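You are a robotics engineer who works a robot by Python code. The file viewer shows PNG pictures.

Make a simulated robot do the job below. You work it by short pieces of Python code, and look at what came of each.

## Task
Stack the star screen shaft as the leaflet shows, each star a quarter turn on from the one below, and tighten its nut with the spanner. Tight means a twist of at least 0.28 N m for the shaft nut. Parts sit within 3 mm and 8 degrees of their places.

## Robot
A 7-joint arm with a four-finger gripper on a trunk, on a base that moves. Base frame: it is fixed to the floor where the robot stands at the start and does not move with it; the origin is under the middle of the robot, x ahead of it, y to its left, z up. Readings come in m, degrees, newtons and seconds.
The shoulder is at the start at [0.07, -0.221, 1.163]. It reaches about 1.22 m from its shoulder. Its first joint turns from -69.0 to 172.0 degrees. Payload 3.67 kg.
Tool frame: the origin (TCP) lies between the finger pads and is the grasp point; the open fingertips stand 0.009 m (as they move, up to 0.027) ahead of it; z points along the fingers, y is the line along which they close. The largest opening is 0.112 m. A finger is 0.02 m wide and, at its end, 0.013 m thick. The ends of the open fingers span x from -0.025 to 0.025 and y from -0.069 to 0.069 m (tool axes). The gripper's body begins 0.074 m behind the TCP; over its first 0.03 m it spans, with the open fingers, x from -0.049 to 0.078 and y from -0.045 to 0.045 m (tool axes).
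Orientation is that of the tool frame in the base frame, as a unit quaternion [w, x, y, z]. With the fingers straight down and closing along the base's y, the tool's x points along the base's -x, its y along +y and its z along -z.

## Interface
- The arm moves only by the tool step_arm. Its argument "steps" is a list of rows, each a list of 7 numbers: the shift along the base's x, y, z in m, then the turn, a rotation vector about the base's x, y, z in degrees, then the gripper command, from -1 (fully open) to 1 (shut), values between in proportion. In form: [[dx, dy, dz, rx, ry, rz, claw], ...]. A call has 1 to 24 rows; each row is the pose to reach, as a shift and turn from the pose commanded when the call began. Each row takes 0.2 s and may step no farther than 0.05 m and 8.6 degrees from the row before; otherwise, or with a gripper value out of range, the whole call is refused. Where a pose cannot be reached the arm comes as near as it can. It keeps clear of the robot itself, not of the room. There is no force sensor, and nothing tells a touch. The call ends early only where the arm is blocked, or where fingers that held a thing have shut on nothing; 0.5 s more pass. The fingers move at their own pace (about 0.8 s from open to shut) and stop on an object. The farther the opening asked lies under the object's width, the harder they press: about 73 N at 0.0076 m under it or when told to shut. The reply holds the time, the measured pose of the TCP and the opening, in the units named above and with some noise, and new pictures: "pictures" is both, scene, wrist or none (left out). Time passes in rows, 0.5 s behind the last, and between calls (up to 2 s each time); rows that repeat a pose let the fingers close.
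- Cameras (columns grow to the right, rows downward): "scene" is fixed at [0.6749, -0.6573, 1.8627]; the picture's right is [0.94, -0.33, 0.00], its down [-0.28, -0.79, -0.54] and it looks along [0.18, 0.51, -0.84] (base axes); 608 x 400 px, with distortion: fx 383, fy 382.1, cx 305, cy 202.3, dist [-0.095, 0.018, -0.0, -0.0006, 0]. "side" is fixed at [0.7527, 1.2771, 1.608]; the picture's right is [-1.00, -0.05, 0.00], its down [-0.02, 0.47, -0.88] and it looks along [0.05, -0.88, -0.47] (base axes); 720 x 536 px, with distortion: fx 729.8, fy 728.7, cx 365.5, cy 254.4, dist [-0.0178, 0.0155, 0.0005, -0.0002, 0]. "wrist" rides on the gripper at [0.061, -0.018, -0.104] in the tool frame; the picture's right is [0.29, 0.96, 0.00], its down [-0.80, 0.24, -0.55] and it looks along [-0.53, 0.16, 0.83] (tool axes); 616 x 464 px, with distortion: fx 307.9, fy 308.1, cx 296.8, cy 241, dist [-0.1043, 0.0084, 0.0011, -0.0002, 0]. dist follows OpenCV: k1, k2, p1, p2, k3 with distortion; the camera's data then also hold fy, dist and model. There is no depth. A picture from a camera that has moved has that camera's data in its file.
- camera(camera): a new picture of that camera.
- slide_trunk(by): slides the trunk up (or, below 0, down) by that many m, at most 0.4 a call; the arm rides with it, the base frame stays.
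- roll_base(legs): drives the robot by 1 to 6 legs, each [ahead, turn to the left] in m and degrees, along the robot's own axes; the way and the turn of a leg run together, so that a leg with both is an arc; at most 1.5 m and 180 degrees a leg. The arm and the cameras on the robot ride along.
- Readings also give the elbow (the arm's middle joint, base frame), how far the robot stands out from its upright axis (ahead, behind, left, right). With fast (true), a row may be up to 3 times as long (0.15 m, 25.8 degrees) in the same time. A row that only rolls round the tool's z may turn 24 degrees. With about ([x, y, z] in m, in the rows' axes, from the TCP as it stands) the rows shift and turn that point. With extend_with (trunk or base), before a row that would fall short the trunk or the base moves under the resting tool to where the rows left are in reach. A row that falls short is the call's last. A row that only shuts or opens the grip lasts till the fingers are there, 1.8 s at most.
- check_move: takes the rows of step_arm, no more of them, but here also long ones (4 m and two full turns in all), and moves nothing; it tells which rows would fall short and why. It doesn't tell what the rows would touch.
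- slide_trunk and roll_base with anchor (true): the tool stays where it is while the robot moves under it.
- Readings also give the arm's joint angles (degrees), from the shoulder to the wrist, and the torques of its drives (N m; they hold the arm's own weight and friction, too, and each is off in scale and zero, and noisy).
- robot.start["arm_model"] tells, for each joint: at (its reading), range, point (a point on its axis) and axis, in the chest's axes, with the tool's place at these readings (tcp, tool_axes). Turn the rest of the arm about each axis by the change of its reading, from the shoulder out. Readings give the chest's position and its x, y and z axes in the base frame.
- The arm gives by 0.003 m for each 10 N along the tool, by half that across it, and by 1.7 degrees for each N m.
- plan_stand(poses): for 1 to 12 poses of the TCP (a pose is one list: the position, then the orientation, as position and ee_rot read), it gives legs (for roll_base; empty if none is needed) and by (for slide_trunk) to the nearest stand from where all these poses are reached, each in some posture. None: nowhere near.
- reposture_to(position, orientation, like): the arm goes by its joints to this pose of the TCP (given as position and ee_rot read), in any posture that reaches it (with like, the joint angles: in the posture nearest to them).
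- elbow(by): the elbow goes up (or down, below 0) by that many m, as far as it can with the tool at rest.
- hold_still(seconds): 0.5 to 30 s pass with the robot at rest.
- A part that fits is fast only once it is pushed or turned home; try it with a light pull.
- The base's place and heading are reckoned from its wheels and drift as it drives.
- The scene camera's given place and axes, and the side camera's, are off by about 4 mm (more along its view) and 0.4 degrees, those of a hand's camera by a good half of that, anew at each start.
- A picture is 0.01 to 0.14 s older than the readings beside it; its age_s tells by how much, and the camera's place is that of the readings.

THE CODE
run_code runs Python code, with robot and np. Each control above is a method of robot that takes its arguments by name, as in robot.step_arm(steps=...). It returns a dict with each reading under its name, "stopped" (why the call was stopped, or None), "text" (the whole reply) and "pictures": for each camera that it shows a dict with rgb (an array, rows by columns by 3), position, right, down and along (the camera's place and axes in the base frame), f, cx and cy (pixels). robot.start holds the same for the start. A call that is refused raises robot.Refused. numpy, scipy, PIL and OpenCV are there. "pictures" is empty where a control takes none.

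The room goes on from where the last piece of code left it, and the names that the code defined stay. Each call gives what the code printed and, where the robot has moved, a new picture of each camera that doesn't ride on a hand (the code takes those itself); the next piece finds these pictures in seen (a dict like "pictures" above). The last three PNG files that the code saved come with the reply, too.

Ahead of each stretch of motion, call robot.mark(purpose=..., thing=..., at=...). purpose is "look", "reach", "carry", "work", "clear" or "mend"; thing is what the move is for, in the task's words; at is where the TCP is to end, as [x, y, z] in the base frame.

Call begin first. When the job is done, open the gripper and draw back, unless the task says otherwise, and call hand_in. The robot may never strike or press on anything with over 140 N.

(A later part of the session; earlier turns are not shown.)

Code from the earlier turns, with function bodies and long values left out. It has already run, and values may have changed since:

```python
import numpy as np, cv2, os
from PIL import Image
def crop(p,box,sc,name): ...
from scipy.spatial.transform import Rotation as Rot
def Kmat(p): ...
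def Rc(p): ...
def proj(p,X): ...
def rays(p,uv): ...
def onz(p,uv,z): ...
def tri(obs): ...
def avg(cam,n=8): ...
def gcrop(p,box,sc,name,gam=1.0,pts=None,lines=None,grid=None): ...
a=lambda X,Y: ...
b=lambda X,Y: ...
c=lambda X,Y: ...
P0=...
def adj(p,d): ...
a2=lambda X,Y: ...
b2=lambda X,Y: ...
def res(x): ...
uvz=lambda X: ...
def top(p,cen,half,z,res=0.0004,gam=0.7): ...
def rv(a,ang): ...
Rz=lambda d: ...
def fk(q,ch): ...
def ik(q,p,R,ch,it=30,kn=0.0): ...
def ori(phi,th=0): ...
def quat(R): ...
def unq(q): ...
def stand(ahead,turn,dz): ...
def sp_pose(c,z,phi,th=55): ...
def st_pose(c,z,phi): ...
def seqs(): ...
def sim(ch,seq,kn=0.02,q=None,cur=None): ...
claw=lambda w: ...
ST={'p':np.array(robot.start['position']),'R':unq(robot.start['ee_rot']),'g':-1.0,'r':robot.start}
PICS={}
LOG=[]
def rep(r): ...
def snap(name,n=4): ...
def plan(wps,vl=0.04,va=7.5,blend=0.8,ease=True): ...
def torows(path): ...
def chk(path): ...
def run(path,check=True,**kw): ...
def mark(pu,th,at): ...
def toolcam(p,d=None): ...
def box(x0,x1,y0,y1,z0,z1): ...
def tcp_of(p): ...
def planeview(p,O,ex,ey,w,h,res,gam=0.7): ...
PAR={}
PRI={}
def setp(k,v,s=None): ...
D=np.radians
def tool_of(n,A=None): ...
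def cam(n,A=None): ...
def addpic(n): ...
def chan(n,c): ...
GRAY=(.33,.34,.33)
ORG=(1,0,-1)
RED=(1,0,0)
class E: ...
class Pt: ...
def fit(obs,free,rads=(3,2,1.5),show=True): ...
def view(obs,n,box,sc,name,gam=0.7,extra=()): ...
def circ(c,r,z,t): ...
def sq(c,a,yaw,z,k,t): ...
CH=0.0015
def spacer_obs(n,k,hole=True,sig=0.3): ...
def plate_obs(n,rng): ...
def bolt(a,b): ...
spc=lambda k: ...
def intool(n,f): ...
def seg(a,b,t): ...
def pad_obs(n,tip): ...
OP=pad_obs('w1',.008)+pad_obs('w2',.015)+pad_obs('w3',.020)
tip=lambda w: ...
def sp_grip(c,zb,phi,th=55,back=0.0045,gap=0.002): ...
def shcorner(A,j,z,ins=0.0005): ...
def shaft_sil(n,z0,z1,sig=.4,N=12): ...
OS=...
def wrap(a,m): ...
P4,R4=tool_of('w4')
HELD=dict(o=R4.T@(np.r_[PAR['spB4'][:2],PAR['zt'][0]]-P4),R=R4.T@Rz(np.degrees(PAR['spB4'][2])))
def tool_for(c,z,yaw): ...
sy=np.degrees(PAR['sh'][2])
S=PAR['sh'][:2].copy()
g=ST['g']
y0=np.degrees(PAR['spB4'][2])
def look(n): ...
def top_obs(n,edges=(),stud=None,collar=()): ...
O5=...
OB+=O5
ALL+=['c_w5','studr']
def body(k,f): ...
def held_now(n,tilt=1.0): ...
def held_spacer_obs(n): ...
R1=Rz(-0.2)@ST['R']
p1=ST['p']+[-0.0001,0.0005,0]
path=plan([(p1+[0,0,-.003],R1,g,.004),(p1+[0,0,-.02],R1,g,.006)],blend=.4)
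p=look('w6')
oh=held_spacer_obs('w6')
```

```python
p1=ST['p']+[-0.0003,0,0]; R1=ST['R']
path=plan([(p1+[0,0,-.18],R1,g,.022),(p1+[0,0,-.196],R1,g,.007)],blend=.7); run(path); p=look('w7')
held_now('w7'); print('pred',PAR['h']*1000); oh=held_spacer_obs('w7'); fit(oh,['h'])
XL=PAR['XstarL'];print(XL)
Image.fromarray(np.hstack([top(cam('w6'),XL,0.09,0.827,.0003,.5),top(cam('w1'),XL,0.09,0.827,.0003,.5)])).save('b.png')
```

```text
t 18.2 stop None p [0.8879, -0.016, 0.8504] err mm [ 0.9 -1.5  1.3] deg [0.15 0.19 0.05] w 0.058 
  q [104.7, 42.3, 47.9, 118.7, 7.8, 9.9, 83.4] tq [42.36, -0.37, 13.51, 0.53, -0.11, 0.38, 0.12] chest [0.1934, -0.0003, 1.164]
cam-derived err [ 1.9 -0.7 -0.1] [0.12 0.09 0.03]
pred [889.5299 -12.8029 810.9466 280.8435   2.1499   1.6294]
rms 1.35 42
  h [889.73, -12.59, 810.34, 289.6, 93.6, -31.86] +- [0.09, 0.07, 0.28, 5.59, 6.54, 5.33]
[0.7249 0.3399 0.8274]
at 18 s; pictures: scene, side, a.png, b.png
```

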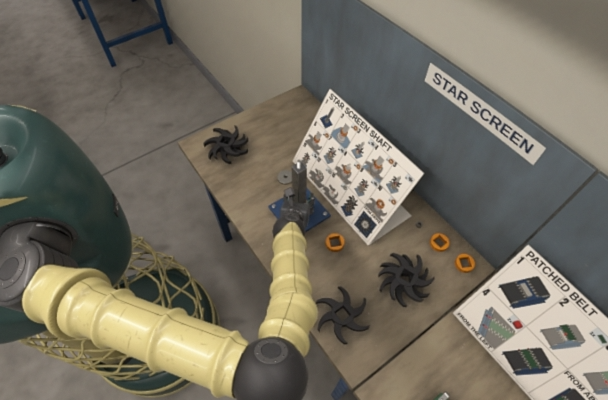

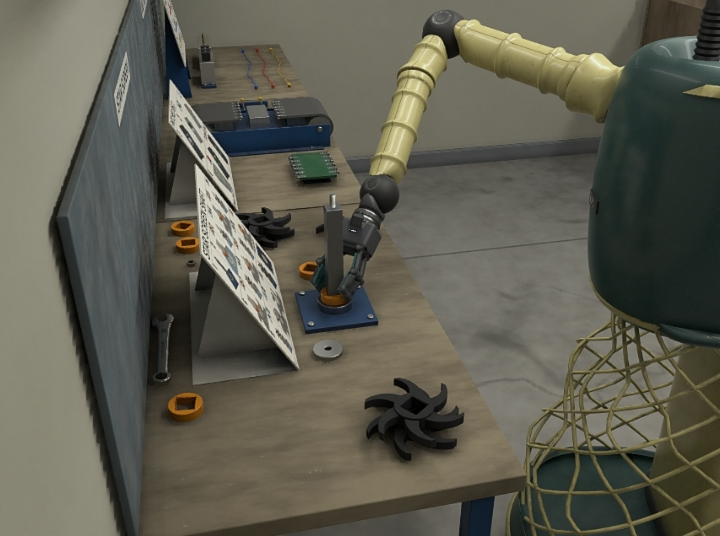

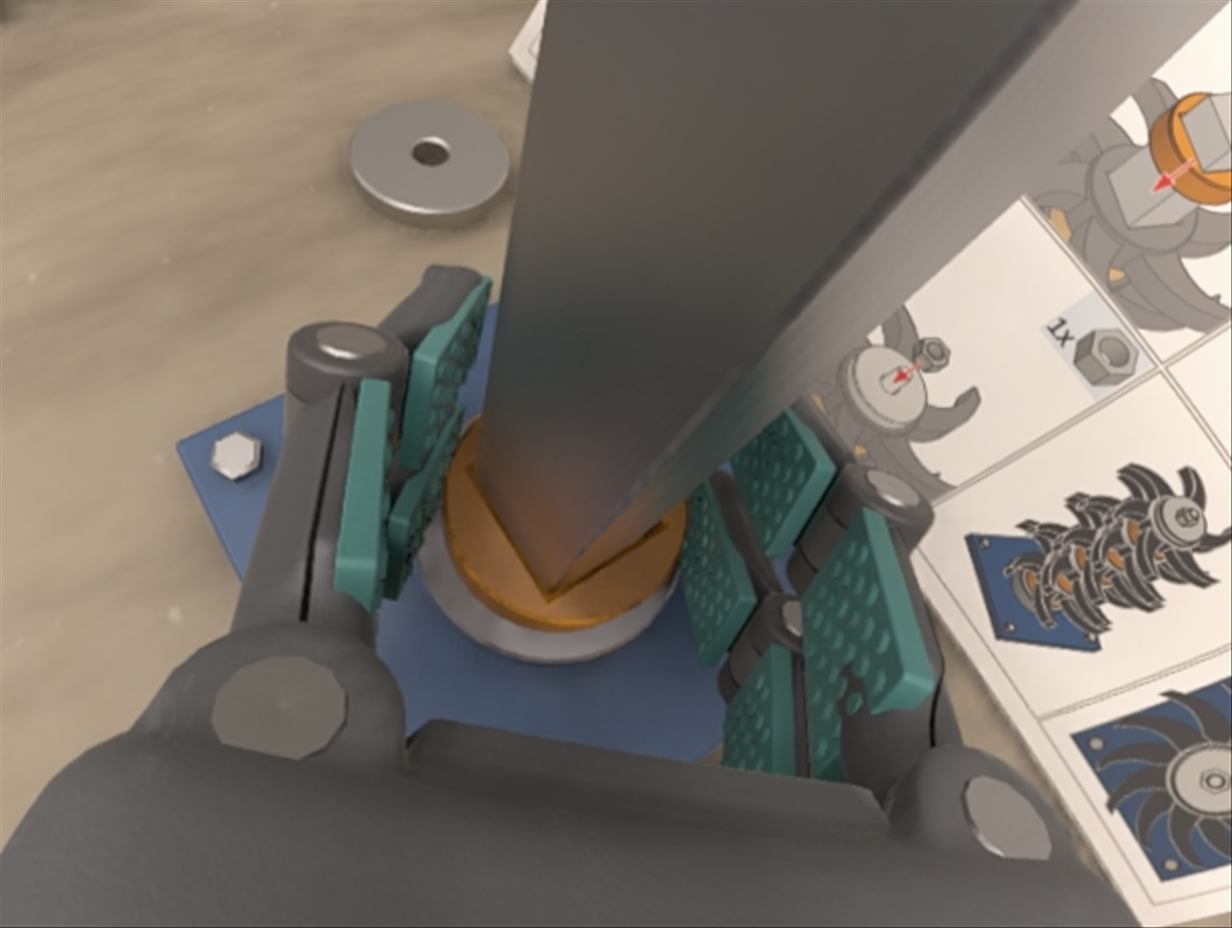

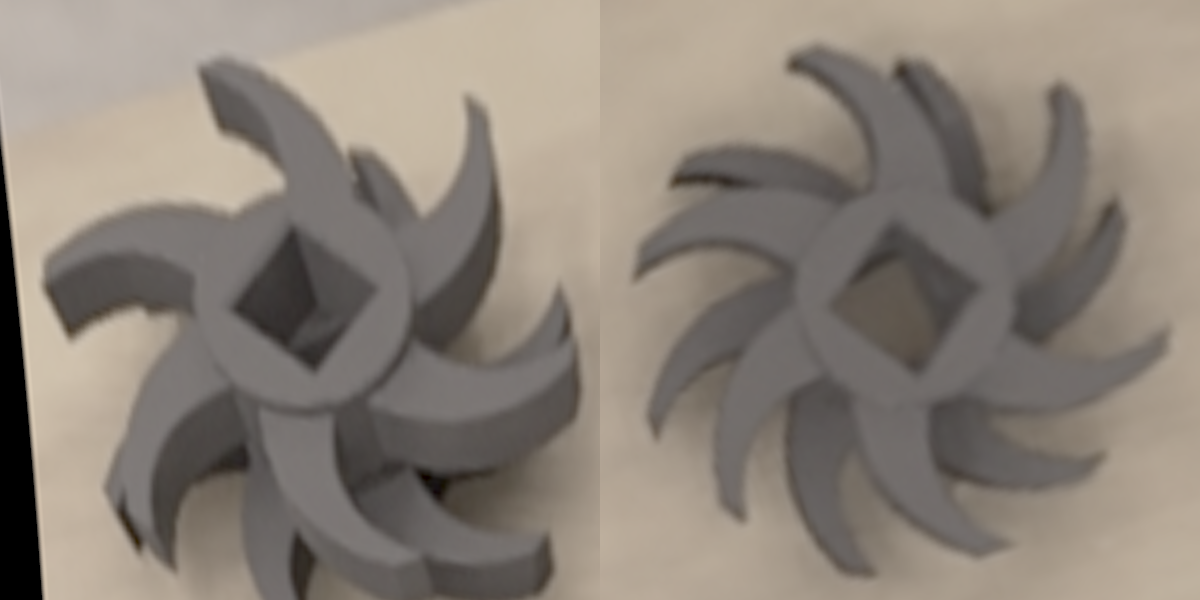

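```python
def azim(R): 
    x=R[:,0]+R[:,2]; return np.degrees(np.arctan2(-R[0,1]*-1,-R[1,1]))
print(azim(ST['R']))
hv=lambda a:np.array([np.cos(D(a)),np.sin(D(a)),0])
GRIP=np.array([0.0712,-0.0119,0]); GA=20.
def st_grip(c,zb,arm,gap=0.003):
    return np.array([c[0],c[1],zb+gap+0.0268])+Rz(arm)@GRIP, ori(arm+GA+180,0)
cS=tri([(cam('SC'),P0['starS'][0][1]),(cam('SD'),P0['starS'][1][1])])[0]; cR=tri([(cam('SC'),P0['starR'][0][1]),(cam('SD'),P0['starR'][1][1])])[0];print(cS,cR)
pg,Rg=st_grip(cS,PAR['zt'][0],-104)
f=azim(ST['R']); p0=ST['p'].copy(); R0=ST['R']; pb=p0-0.075*hv(f)+[0,0,.03]
full=[(p0,R0,claw(.076))]
gs=ST['g'];ST['g']=claw(.076)
full+=plan([(pb,R0,claw(.076),.03),(pg+[0,0,.055],Rg,claw(.027))]); ST['g']=gs
print(len(full),chk(full))
mark('clear','first spacer',full[3][0]); run(full[:4])
mark('reach','first star',pg); run(full[4:]); p=look('w8')
```

```text
62.05946401754399
[ 0.8919 -0.3844  0.8012] [ 1.1063 -0.3491  0.8262]
15 every row is in reach
t 19.7 stop None p [0.8612, -0.0684, 0.8721] err mm [ 1.4 -1.8 -0.2] deg [ 0.37  0.11 -0.13] w 0.0766 
  q [110.6, 48.5, 42.9, 123.6, 8.1, 7.5, 81.4] tq [41.85, -2.58, 15.7, 1.21, -0.04, -0.24, 0.28] chest [0.1946, 0.0018, 1.164]
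t 22.4 stop None p [0.8616, -0.4543, 0.8649] err mm [-1.5 -3.7 -2.1] deg [-0.09  0.08  0.16] w 0.0285 
  q [137.5, 19.2, -11.9, 108.1, -12.7, -26.9, 73.3] tq [44.04, -7.53, 1.13, -8.76, 0.17, 0.1, 0.16] chest [0.1944, 0.0021, 1.1637]
cam-derived err [-1.4 -0.9 -1.7] [-0.12  0.1   0.33]
at 22 s; pictures: scene, side, a.png
```

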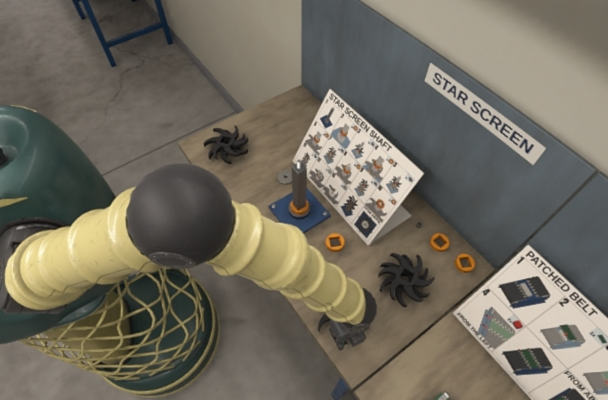

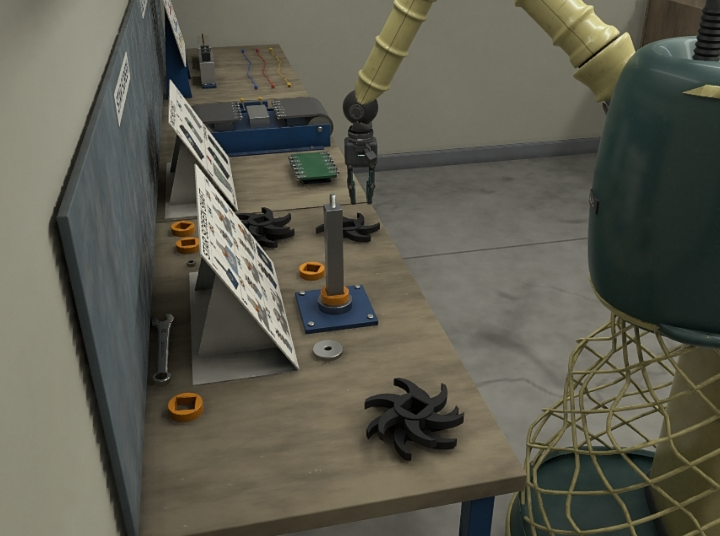

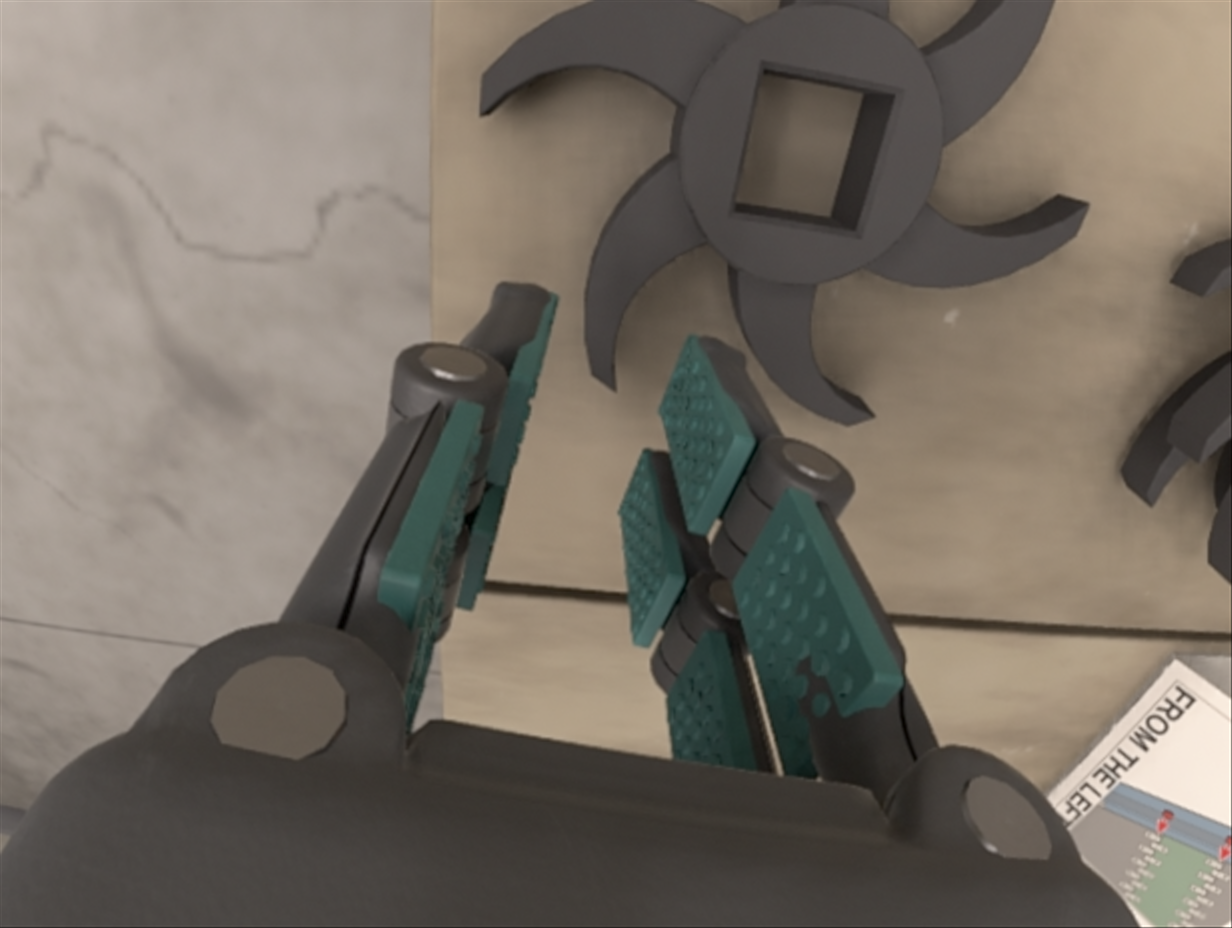

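```python
cc=np.array([(32.4,-7.4),(48.1,-13.4),(62.9,-11.9),(71.5,-6.8),(78.4,-0.7)])/1e3; cv=np.array([(20.6,-25.8),(37.5,-29.4),(55.3,-26.3),(69.5,-17.9),(80,-7.3)])/1e3
R20=Rz(10)[:2,:2]
for k,e in(('cc',cc),('cv',cv)):
    e=e@R20; setp(k,np.r_[0,np.polyfit((e[:,0]-.05)/.03,e[:,1],3)],.003)
setp('std',[0.033,0.024,0.004,0.020,0.0328],[.002,.001,.002,.002,.001]) # hub r, hub h, arm bottom, arm top, hole
def armedge(A,k,j,z,t):
    e=np.c_[t,np.polyval(A[k],(t-.05)/.03)]@(Rz(10+60*j)[:2,:2]).T; return np.c_[e,np.full(len(t),z)]
def star_obs(n,k,arms=range(6),hole=True,sig=.3,thr=10,hub=True,crease=False):
    c=cam(n)['position']; o=[]; O=[0,0]
    def vis(fn,ts,sg):
        X=fn(PAR,ts);T=fn(PAR,ts+1e-4)-X; N=sg*np.c_[T[:,1],-T[:,0]];N/=np.linalg.norm(N,axis=1,keepdims=True); d=c-X; return (N*d[:,:2]).sum(1)/d[:,2]
    for j in arms:
        for e,sg,ts in(('cv',1,np.linspace(.028,.073,12)),('cc',-1,np.linspace(.038,.072,10))):
            ft=body(k,lambda A,t,e=e,j=j:armedge(A,e,j,A['std'][3],t)); fb=body(k,lambda A,t,e=e,j=j:armedge(A,e,j,A['std'][2],t)); v=vis(ft,ts,sg)
            if (v<0).any(): o.append(E(n,ft,ts[v<0],RED,sg,thr,sig))
            if (v>=0).any(): o.append(E(n,fb,ts[v>=0],RED,sg,thr,sig))
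            if crease and (v>.15).any(): o.append(E(n,ft,ts[v>.15],(0,0,1),-sg,5,sig))
    if hole:
        for j in range(4):
            ts=np.linspace(-.6,.6,7); ft=body(k,lambda A,t,j=j:sq(O,A['std'][4],0,A['std'][1]-CH,j,t)); fb=body(k,lambda A,t,j=j:sq(O,A['std'][4],0,CH,j,t)); v=vis(ft,ts,-1).mean()
            o.append(E(n,ft if v<0 else fb,ts,RED,-1,thr*.6,sig))
            if v>.15:o.append(E(n,ft,ts,(0,0,1),1,4,sig))
    if hub:
        ts=np.concatenate([D(60*j+np.array([-6,-2,2.])) for j in arms]); ft=body(k,lambda A,t:circ(O,A['std'][0],A['std'][1]-.0003,t)); v=vis(ft,ts,1)
        for j in range(0,len(ts),3):
            if v[j+1]<0:o.append(E(n,ft,ts[j:j+3],RED,1,thr*.6,sig))
    return o
def setstar(k,c,z,yaw,sz=.0005): setp(k,[c[0],c[1],z,D(yaw),0,0],[.01,.01,sz,.2,1e-4,1e-4])
setstar('sS',cS,PAR['zt'][0],16); setstar('sL2',XL+[.001,0,0],PAR['zt'][0]+.024,54.4,.002)
o8=star_obs('w8','sS'); fit(o8,['sS'],rads=(10,6,3))
oL=star_obs('w6','sL2',crease=True)+star_obs('w1','sL2',hole=False)+star_obs('SD','sL2',hole=False,crease=True,sig=.4); fit(oL,['sL2'],rads=(3,2))
o8=star_obs('w8','sS',crease=True); fit(o8+oL,['sS','sL2','std','cc','cv','c_w6','c_w1'],rads=(3,2,1.5,1.5))
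view(o8,'w8',(230,0,560,230),3.7,'a.png',.6); view(oL,'w6',(0,30,150,160),7,'b.png',.6);
```

```text
rms 1.82 122
  sS [889.31, -381.45, 782.76, 313.84, -0.01, -0.01] +- [0.07, 0.04, 0.2, 1.27, 0.1, 0.1]
rms 1.26 371
  sL2 [726.06, 339.84, 804.42, 946.82, 0.02, -0.0] +- [0.05, 0.06, 0.06, 0.87, 0.1, 0.1]
rms 0.63 520
  sS [890.04, -381.35, 781.57, 283.86, 0.0, 0.01] +- [0.09, 0.03, 0.32, 4.32, 0.1, 0.1]
  sL2 [725.69, 340.28, 806.0, 929.71, 0.01, 0.0] +- [0.1, 0.26, 0.29, 4.57, 0.1, 0.1]
  std [32.6, 23.49, 4.12, 18.96, 32.68] +- [0.09, 0.17, 0.19, 0.17, 0.08]
  cc [-0.48, -0.7, 15.05, -5.62, -20.72] +- [1.87, 1.42, 0.59, 0.25, 0.24]
  cv [1.39, 0.65, 8.81, 4.76, -34.75] +- [0.75, 0.3, 0.42, 0.14, 0.21]
  c_w6 [-0.16, 0.24, 0.32, 0.9, 0.74, 0.23] +- [0.24, 0.28, 0.28, 0.67, 0.64, 0.59]
  c_w1 [-0.54, -0.31, -0.18, -1.41, 2.11, 0.25] +- [0.25, 0.26, 0.29, 0.66, 0.56, 0.78]
at 22 s; pictures: a.png, b.png
```

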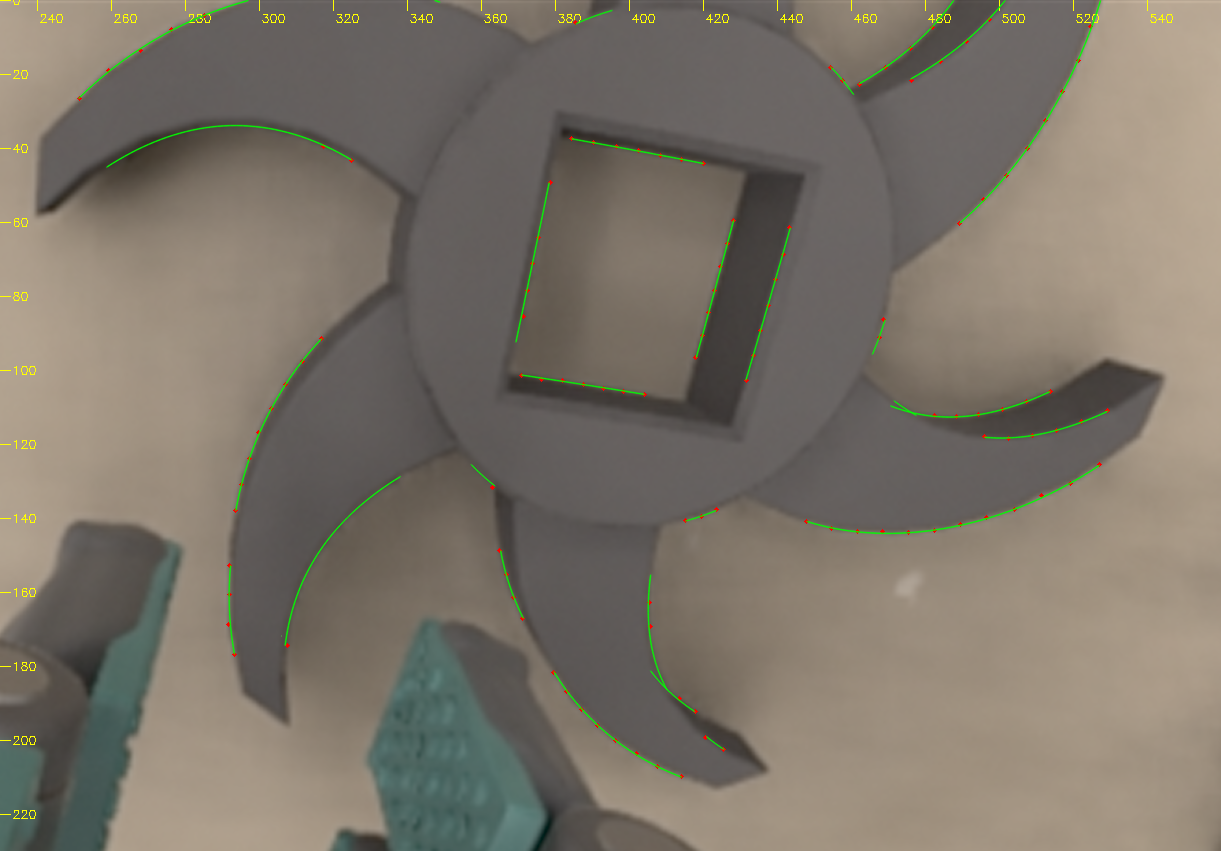

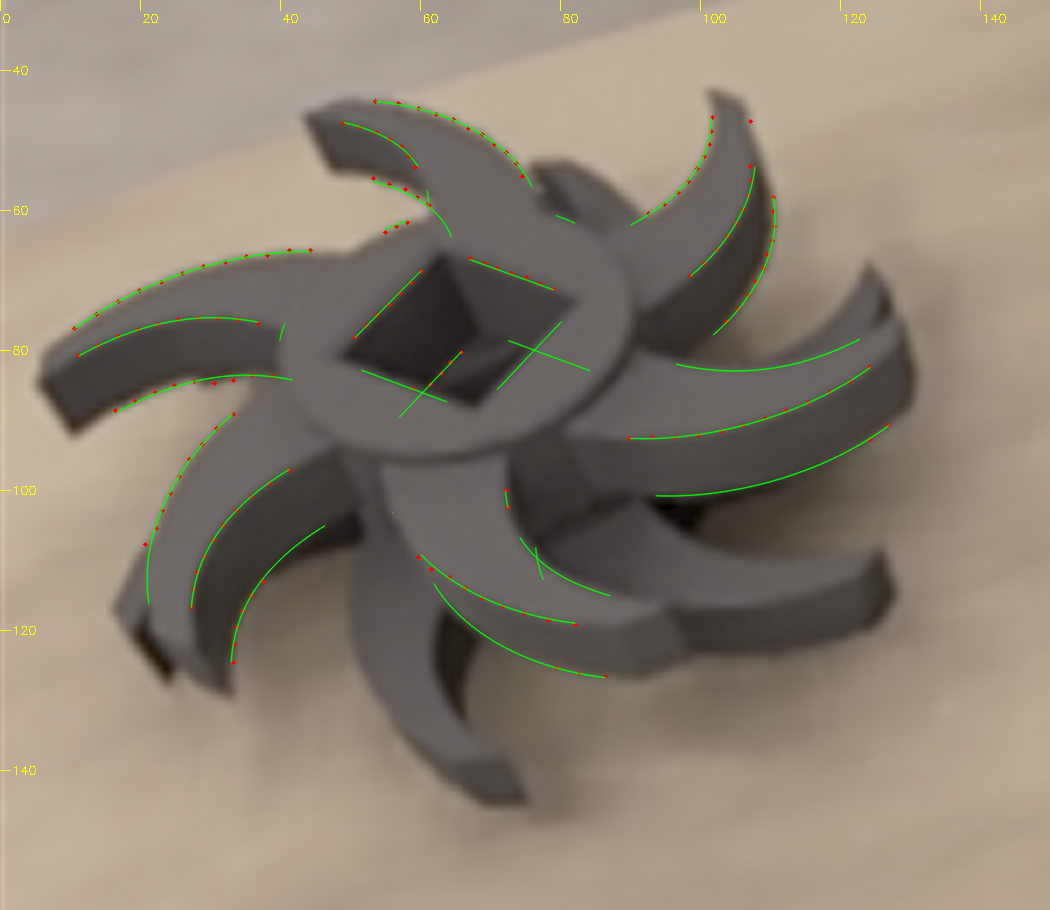

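```python
c8=cam('w8'); s=PAR['sS']; arm=np.degrees(s[3])-120
TIPS=[(onz(c8,(230+X/3.7,Y/3.7),s[2]+.019)[0]-s[:3])@Rz(arm) for X,Y in[(289,724),(243,692)]]; print(TIPS,[t@Rz(10) for t in TIPS])
def outline(j): return np.vstack([armedge(PAR,'cv',j,0,np.linspace(.015,.077,30)),[Rz(60*j)@TIPS[1]*[1,1,0],Rz(60*j)@TIPS[0]*[1,1,0]],armedge(PAR,'cc',j,0,np.linspace(.076,.031,30))])
ec=armedge(PAR,'cc',0,0,np.linspace(.031,.076,200)); ev=armedge(PAR,'cv',0,0,np.linspace(.02,.077,200))
for xi in(.038,.041,.043,.045,.048):
    I=ec[np.argmin(abs(ec[:,0]-xi))]; d=TIPS[0]*[1,1,0]-I; L=np.linalg.norm(d); d/=L; n=np.array([d[1],-d[0],0]); w=(ev-I)@n; i=w.argmax()
    G=I+0.025*d+n*w[i]/2; print(xi,'ang %.1f len %.1f w %.1f contact %.1f'%(np.degrees(np.arctan2(d[1],d[0])),L*1e3,w[i]*1e3,(ev[i]-I)@d*1e3),G,'hub',G@d,G@n)
    if xi==.041: GRIP=G.copy();GA=np.degrees(np.arctan2(d[1],d[0]));GW=w[i]
im=np.full((900,1100,3),255,np.uint8); px=lambda X:np.round(np.c_[450+X[:,0]*5000,450-X[:,1]*5000]).astype(np.int32)
for j in range(6): cv2.fillPoly(im,[px(outline(j))],(90,90,90))
cv2.circle(im,(450,450),163,(90,90,90),-1);cv2.circle(im,(450,450),113,(255,255,255),1)
Rg=ori(GA+180,0)
for bx,col in[((-.025,.025,.0142,.0272),(0,160,0)),((-.025,.025,-.0272,-.0142),(0,160,0)),((-.028,.028,-.045,.045),(0,0,255)),((.052,.085,-.036,-.003),(255,0,0))]:
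    cv2.polylines(im,[px(box(*bx,0,0)[0]@Rg.T+GRIP)],True,col,2)
Image.fromarray(im).save('a.png')
```

```text
[array([0.0806, 0.002 , 0.019 ]), array([ 0.0806, -0.0071,  0.019 ])] [array([ 0.0797, -0.012 ,  0.019 ]), array([ 0.0781, -0.021 ,  0.019 ])]
0.038 ang 13.6 len 43.8 w 21.1 contact 7.9 [ 0.0648 -0.0126  0.    ] hub 0.059968420289026485 0.027543845407022136
0.041 ang 16.2 len 41.3 w 19.5 contact 6.7 [ 0.0677 -0.0119  0.    ] hub 0.061688964671355276 0.030262415049227897
0.043 ang 17.9 len 39.6 w 18.5 contact 6.0 [ 0.0695 -0.0112  0.    ] hub 0.06272539755197219 0.03205032186744578
0.045 ang 19.8 len 37.7 w 17.4 contact 5.2 [ 0.0715 -0.0105  0.    ] hub 0.06379915866238284 0.03403124829767987
0.048 ang 22.2 len 35.3 w 16.0 contact 4.4 [ 0.0741 -0.0093  0.    ] hub 0.06510220601756224 0.03661205988861112
at 22 s; pictures: a.png
```

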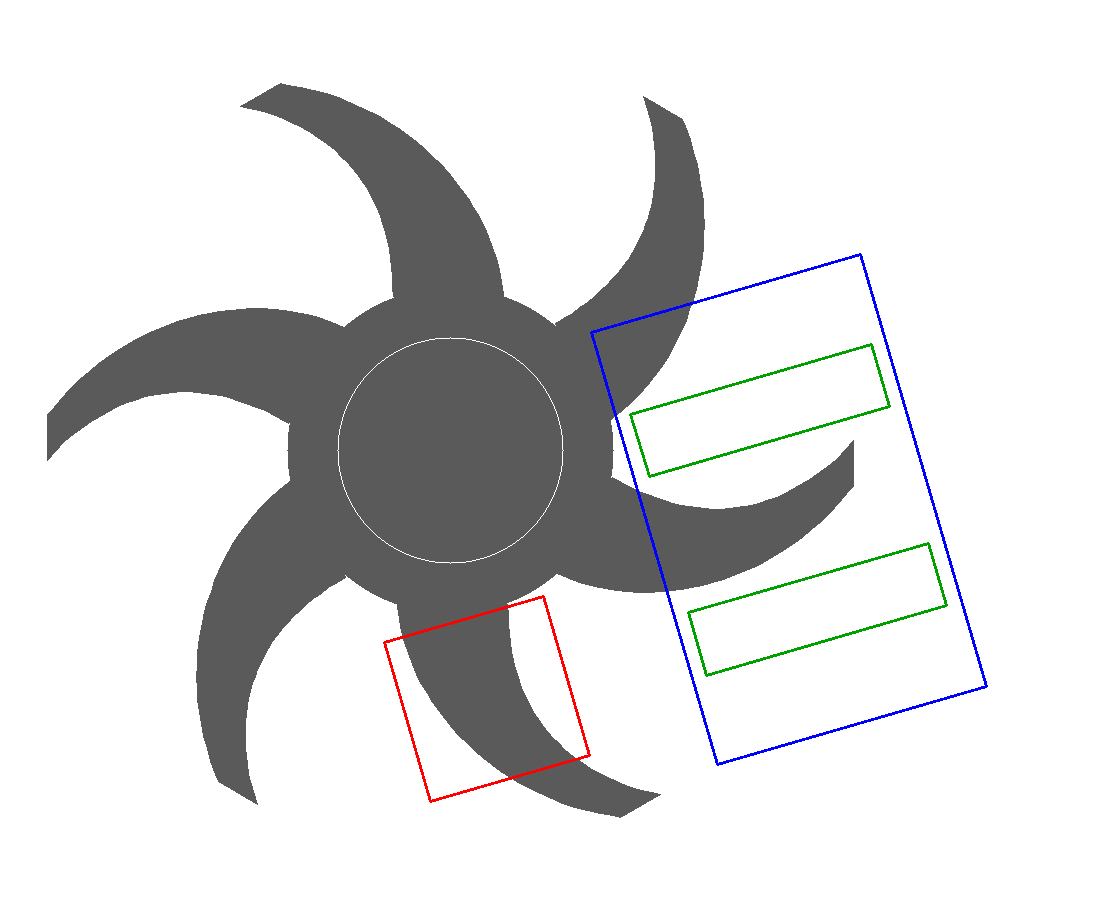

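```python
GRIP=np.array([0.0705,-0.0108,0]);GA=18.9
def perr(n):
    P,R=tool_of(n); return P-PICS[n]['Pc'], R@PICS[n]['Rcmd'].T
def grip_star(n,k,arm,thing,zb=None):
    s=PAR[k]; arm=arm+wrap(np.degrees(s[3])-arm,60); e,Re=perr(n)
    pg,Rg=st_grip(s,s[2] if zb is None else zb,arm); mark('reach',thing,pg); pg=pg-e; Rg=Re.T@Rg; g=ST['g']
    run(plan([(pg+[0,0,.025],Rg,g,.02),(pg,Rg,g,.013)],blend=.5)+[(pg,Rg,claw(.008))])
grip_star('w8','sS',-104,'first star',PAR['zt'][0]); p=look('w9')
setstar('h',PAR['sS'],PAR['zt'][0],np.degrees(PAR['sS'][3]),.001); PRI['h'][1][4:]=D(1)
oh=star_obs('w9','h',arms=[0,1,2,3,5],crease=True); fit(oh,['h'],rads=(10,5,2,1.5)); view(oh,'w9',(200,0,616,330),3,'b.png',.6);
```

```text
t 24.1 stop None p [0.8651, -0.4481, 0.8124] err mm [ 0.9 -1.8 -1.2] deg [-0.05  0.35  0.04] w 0.0088 
  q [131.7, 19.2, -10.8, 106.7, -11.3, -23.1, 74.0] tq [46.57, -7.25, 1.57, -7.76, 0.2, -0.12, 0.17] chest [0.1944, 0.0016, 1.1637]
cam-derived err [ 1.9 -1.  -2.3] [-0.06  0.38  0.22]
rms 0.0 7
  h [890.1, -381.27, 782.15, 285.51, -0.0, 0.0] +- [8.97, 7.74, 1.0, 154.61, 17.45, 17.45]
at 24 s; pictures: scene, side, a.png, b.png
```

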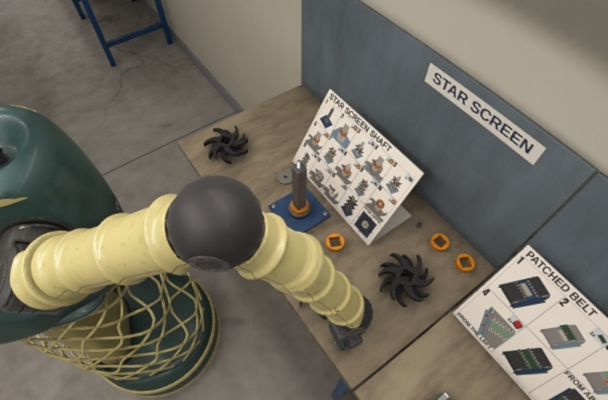

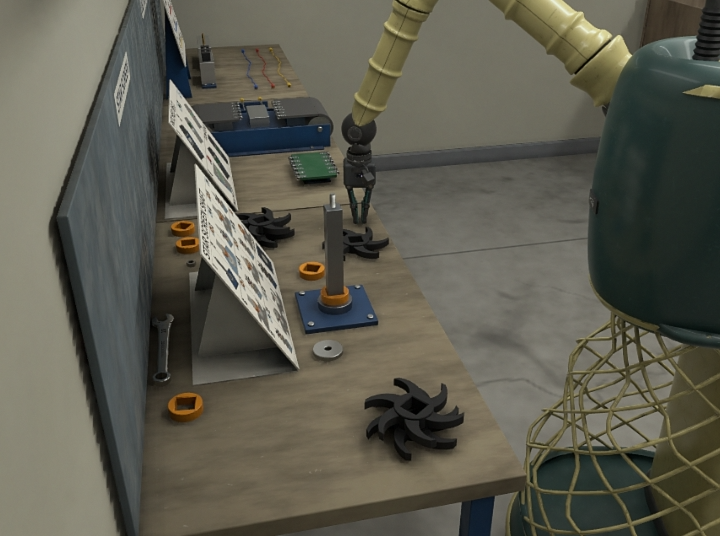

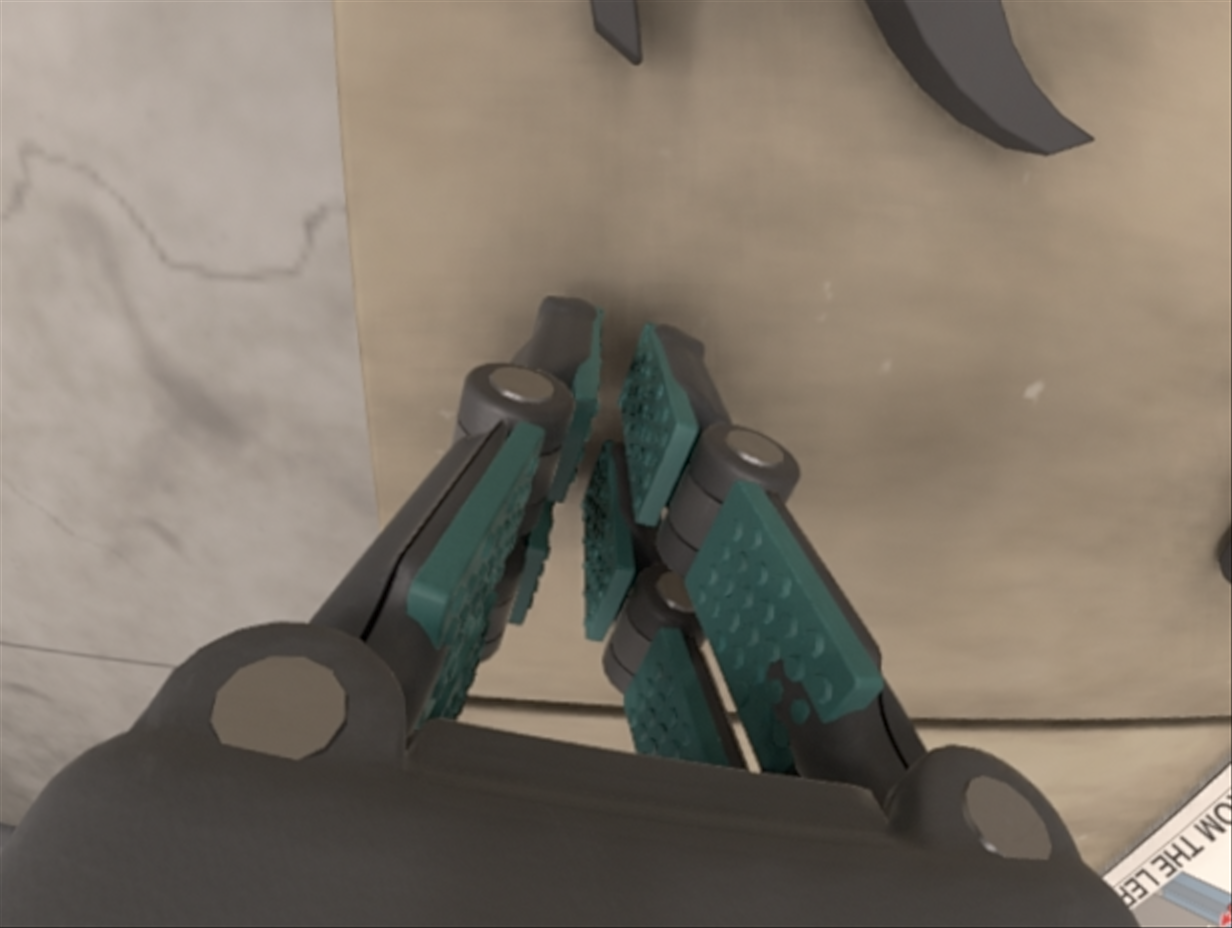

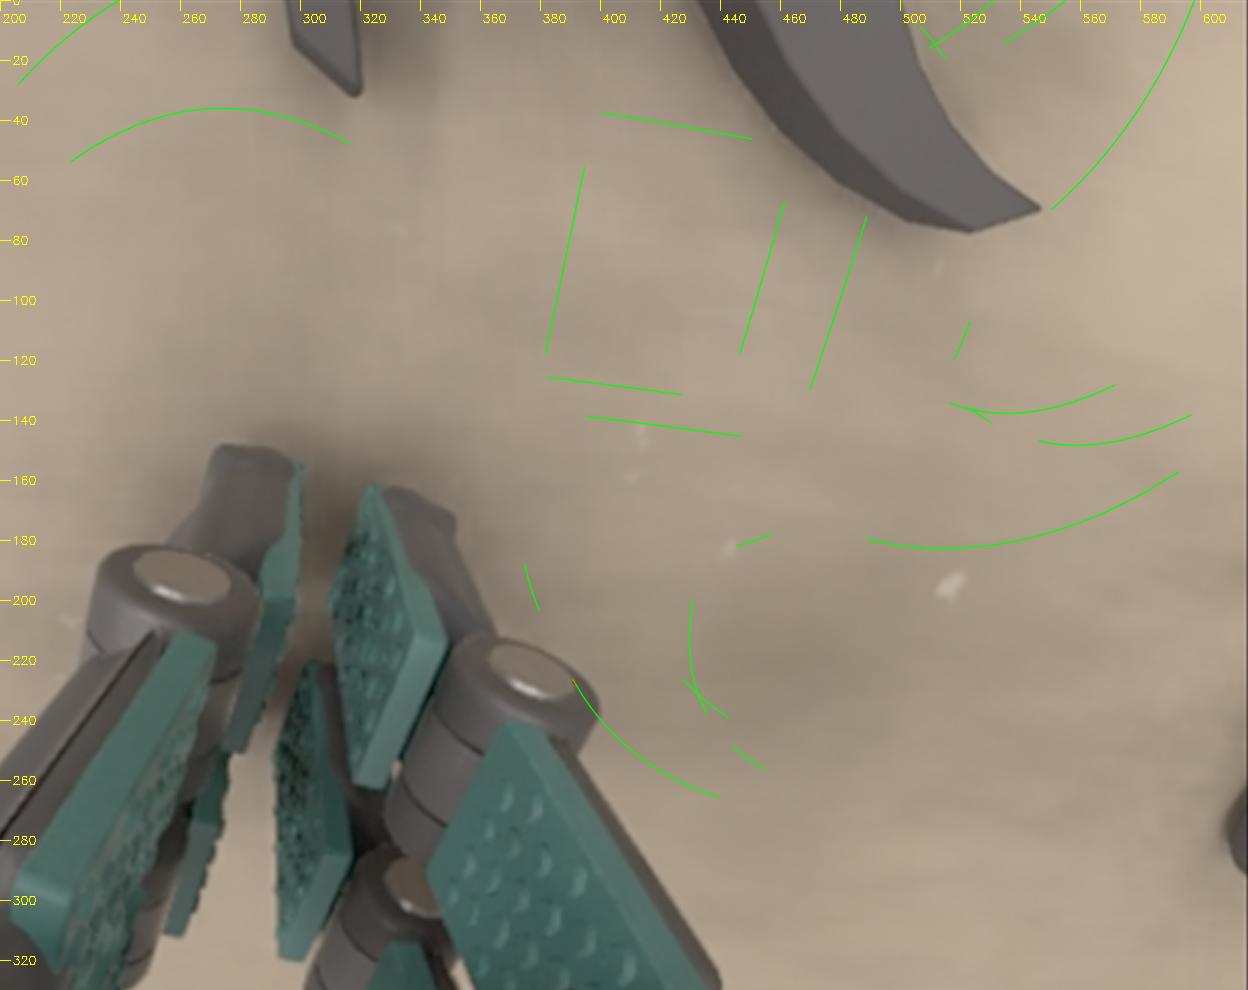

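```python
PICS['SD1']=avg('side',6);PICS['SC1']=avg('scene',6)
c9=cam('w9'); A_=onz(c9,(200+357/3,95/3),0.801)[0]; B_=onz(c9,(200+1042/3,209/3),0.801)[0]
d=B_-A_; d0=Rz(60)@TIPS[0]-TIPS[0]; arm=np.degrees(np.arctan2(d[1],d[0])-np.arctan2(d0[1],d0[0])); c=A_-Rz(arm)@TIPS[0]; print(np.linalg.norm(d),arm,c,tool_of('w9')[0])
setstar('sS',c,PAR['zt'][0],arm+120)
o=star_obs('w9','sS',arms=[4,5],hole=False,hub=False)+star_obs('SD1','sS',hole=False,sig=.6); fit(o,['sS'],rads=(4,2))
view(o,'SD1',(290,200,410,290),9,'a.png',.6);view(o,'w9',(270,0,570,100),4,'b.png',.6);gcrop(PICS['SC1'],(270,230,440,370),6,'c.png',.6);
print(LOG[-1]['text'])
```

```text
0.08059892679450956 -104.45614010695876 [ 0.8653 -0.301   0.782 ] [ 0.8661 -0.4474  0.8113]
rms 0.73 92
  sS [866.22, -299.73, 781.37, 256.57, -0.0, -0.0] +- [0.17, 0.2, 0.24, 4.91, 0.1, 0.1]
clock: 24.1
position: [0.8651, -0.4481, 0.8124]
ee_rot: [-0.002, 0.676, 0.736, -0.001]
gripper_width: 0.0088
joint angles: [131.7, 19.2, -10.8, 106.7, -11.3, -23.1, 74.0]
joint torques: [46.57, -7.25, 1.57, -7.76, 0.2, -0.12, 0.17]
elbow: [0.6554, -0.399, 1.465]
joints allow a turn about the tool's z of: [160.0, -290.0]
trunk travel left (down, up): [-0.611, 0.229]
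robot x, y, heading: [0.1963, 0.0005, -0.1]
stands out: [0.734, 0.28, 0.3, 0.502]
chest position: [0.1944, 0.0016, 1.1637]
chest axes: [[1.0, -0.0011, -0.0003], [0.0011, 1.0, 0.0006], [0.0003, -0.0006, 1.0]]
at 24 s; pictures: a.png, b.png, c.png
```

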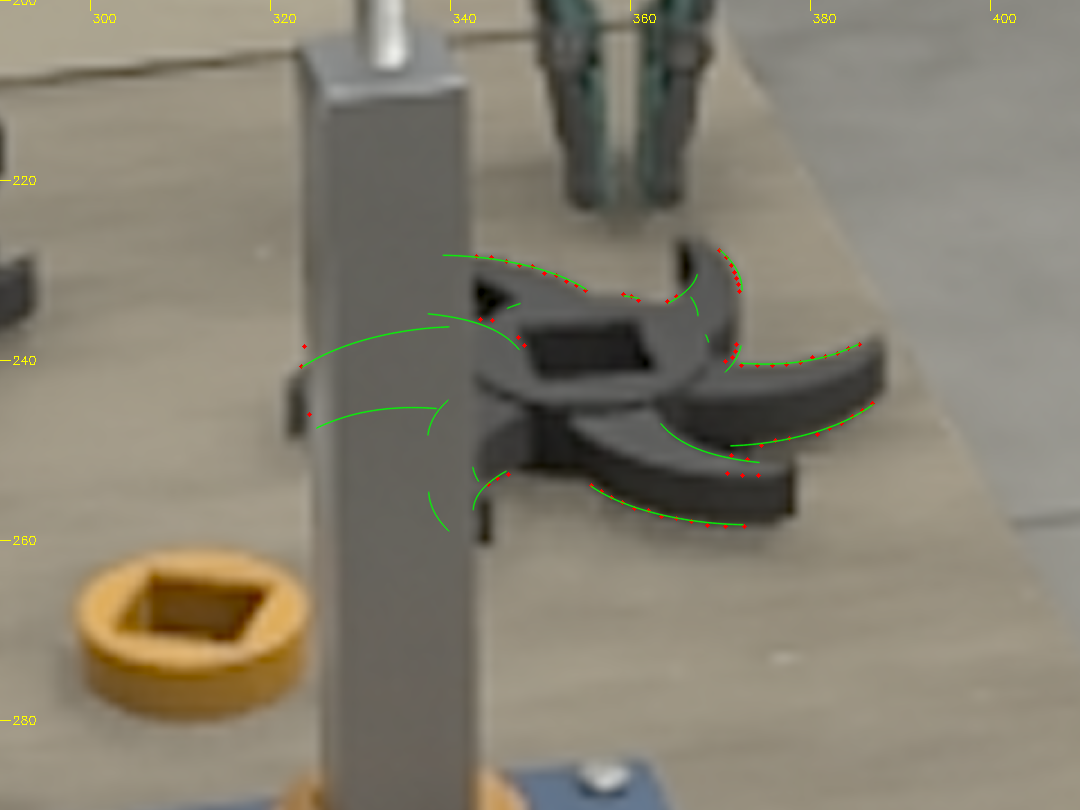

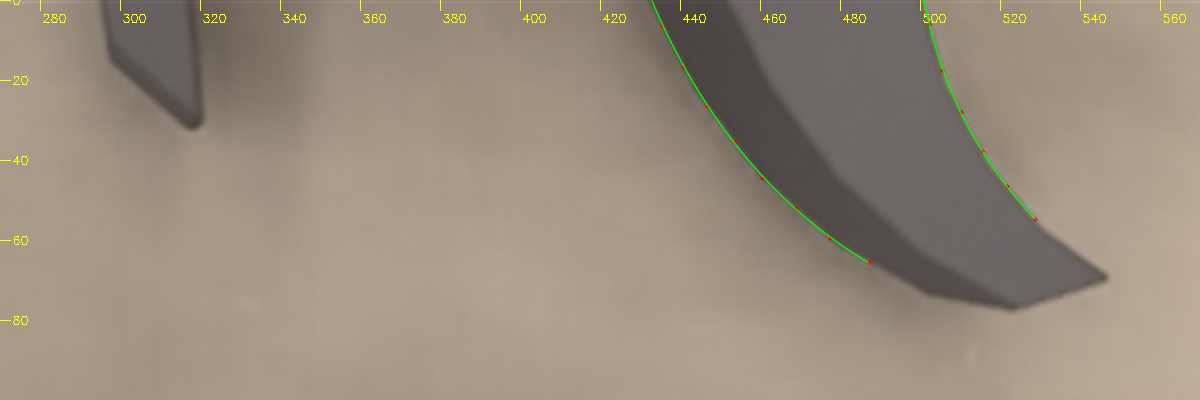

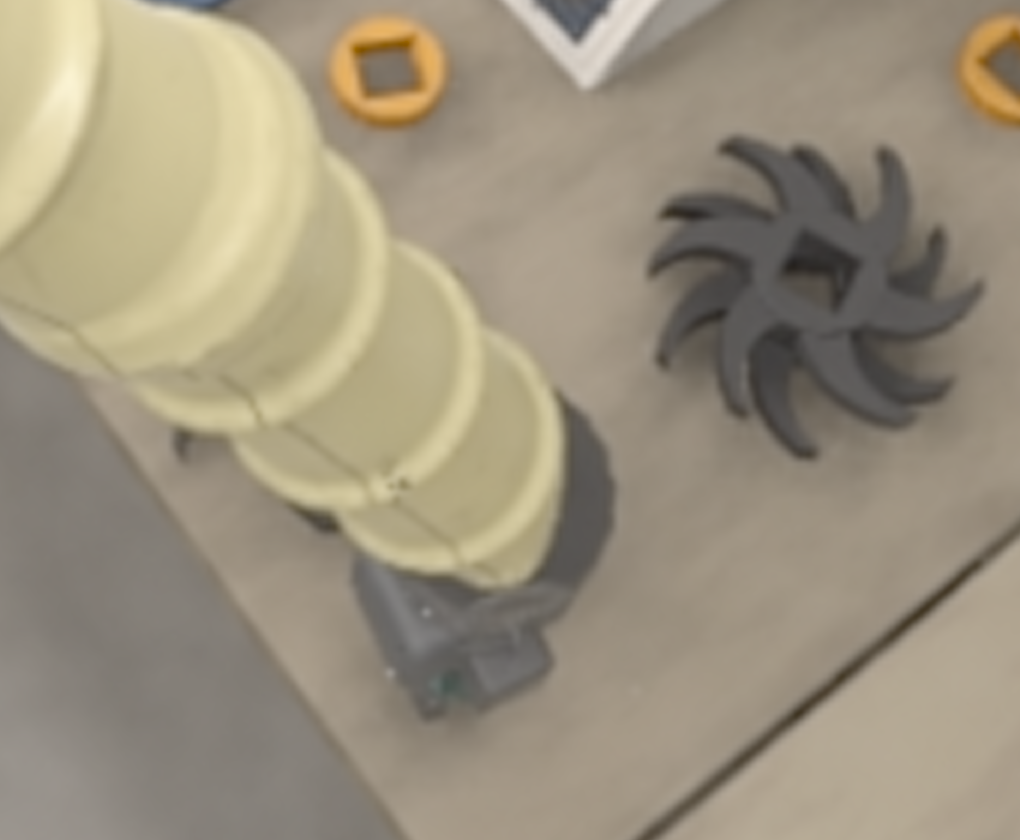

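```python
T1=Rz(60)@TIPS[0]*[1,1,0]
for al in(-6,-4,-2,0,2,4,6):
    d=hv(al); n=hv(al+90); i=(ev@n).argmin(); print(al,ev[i],'w %.1f off %.1f'%((T1-ev[i])@n*1e3,(T1-ev[i])@d*1e3))
GA=0.; d=hv(GA); n=hv(GA+90); i=(ev@n).argmin(); GRIP=(T1+ev[i])/2; GW=(T1-ev[i])@n; print(GRIP,GW)
def st_grip(c,zb,arm,gap=0.002,back=0.003,th=55):
    phi=arm+GA+180; R=ori(phi,th)
    return np.array([c[0],c[1],zb+gap])+Rz(arm)@GRIP+back*hv(phi)-R@np.array([-0.025,0,tip(GW)]),R
im=np.full((900,1100,3),255,np.uint8)
for j in range(6): cv2.fillPoly(im,[px(outline(j))],(90,90,90))
cv2.circle(im,(450,450),163,(90,90,90),-1);cv2.circle(im,(450,450),113,(255,255,255),1)
pg,Rg=st_grip([0,0],0,0)
for w,col in((.112,(0,160,0)),(GW,(255,0,0))):
  for s_ in(-1,1):
    for x0 in(-.025,.005):
        G=np.array(np.meshgrid(np.linspace(x0,x0+.02,21),s_*np.linspace(w/2,w/2+.013,2),tip(w)-np.linspace(0,.05,51))).reshape(3,-1).T@Rg.T+pg
        for zl in(.02,.006):
            H_=G[G[:,2]<zl]
            if len(H_): cv2.polylines(im,[cv2.convexHull(px(H_))],True,col,1)
Image.fromarray(im).save('a.png')
```

```text
-6 [ 0.0343 -0.0281  0.    ] w 98.8 off -6.1
-4 [ 0.0358 -0.0282  0.    ] w 99.0 off -4.1
-2 [ 0.0375 -0.0283  0.    ] w 99.1 off -2.5
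0 [ 0.039  -0.0283  0.    ] w 99.2 off -0.4
2 [ 0.0407 -0.0283  0.    ] w 99.1 off 1.3
4 [ 0.0422 -0.0282  0.    ] w 99.1 off 3.3
6 [ 0.0439 -0.0281  0.    ] w 98.9 off 5.0
[0.0388 0.0212 0.    ] 0.09916571874743152
at 24 s; pictures: a.png
```

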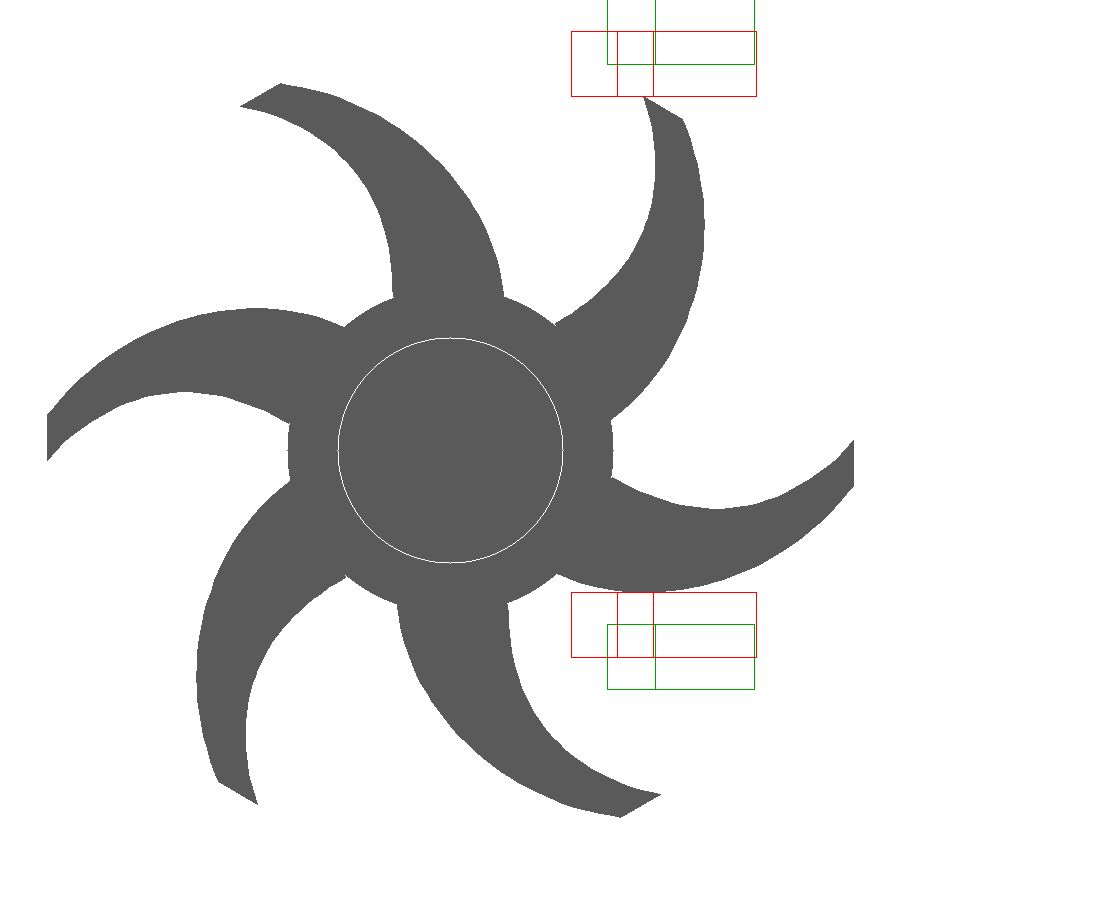

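```python
arm=np.degrees(PAR['sS'][3])-120; pg,Rg=st_grip(PAR['sS'],PAR['zt'][0],arm)
mark('mend','first star',pg)
path=plan([(ST['p']+[0,0.01,.035],ori(90,12),claw(.04),.025),(pg+[0,0,.04],Rg,-1)],blend=.6); print(len(path)); run(path); p=look('w10')
setstar('sS',PAR['sS'],PAR['zt'][0],np.degrees(PAR['sS'][3]),.001)
o=star_obs('w10','sS',crease=True); fit(o,['sS'],rads=(6,3,1.5)); view(o,'w10',(130,70,450,350),3.6,'b.png',.6);
```

```text
9
t 26.4 stop None p [0.8805, -0.3401, 0.8521] err mm [ 2.7 -2.1 -1.2] deg [-0.16  0.2  -0.  ] w 0.1118 
  q [126.9, 58.6, 16.2, 105.1, 8.7, -35.4, 63.0] tq [37.57, -12.45, 14.35, -1.85, 0.88, -0.86, 0.11] chest [0.1943, -0.0001, 1.1623]
cam-derived err [ 3.2 -1.5 -1.8] [-0.09  0.06  0.21]
rms 0.66 184
  sS [865.35, -300.23, 781.02, 264.85, -0.01, -0.01] +- [0.03, 0.07, 0.13, 0.66, 0.1, 0.1]
at 26 s; pictures: scene, side, a.png, b.png
```

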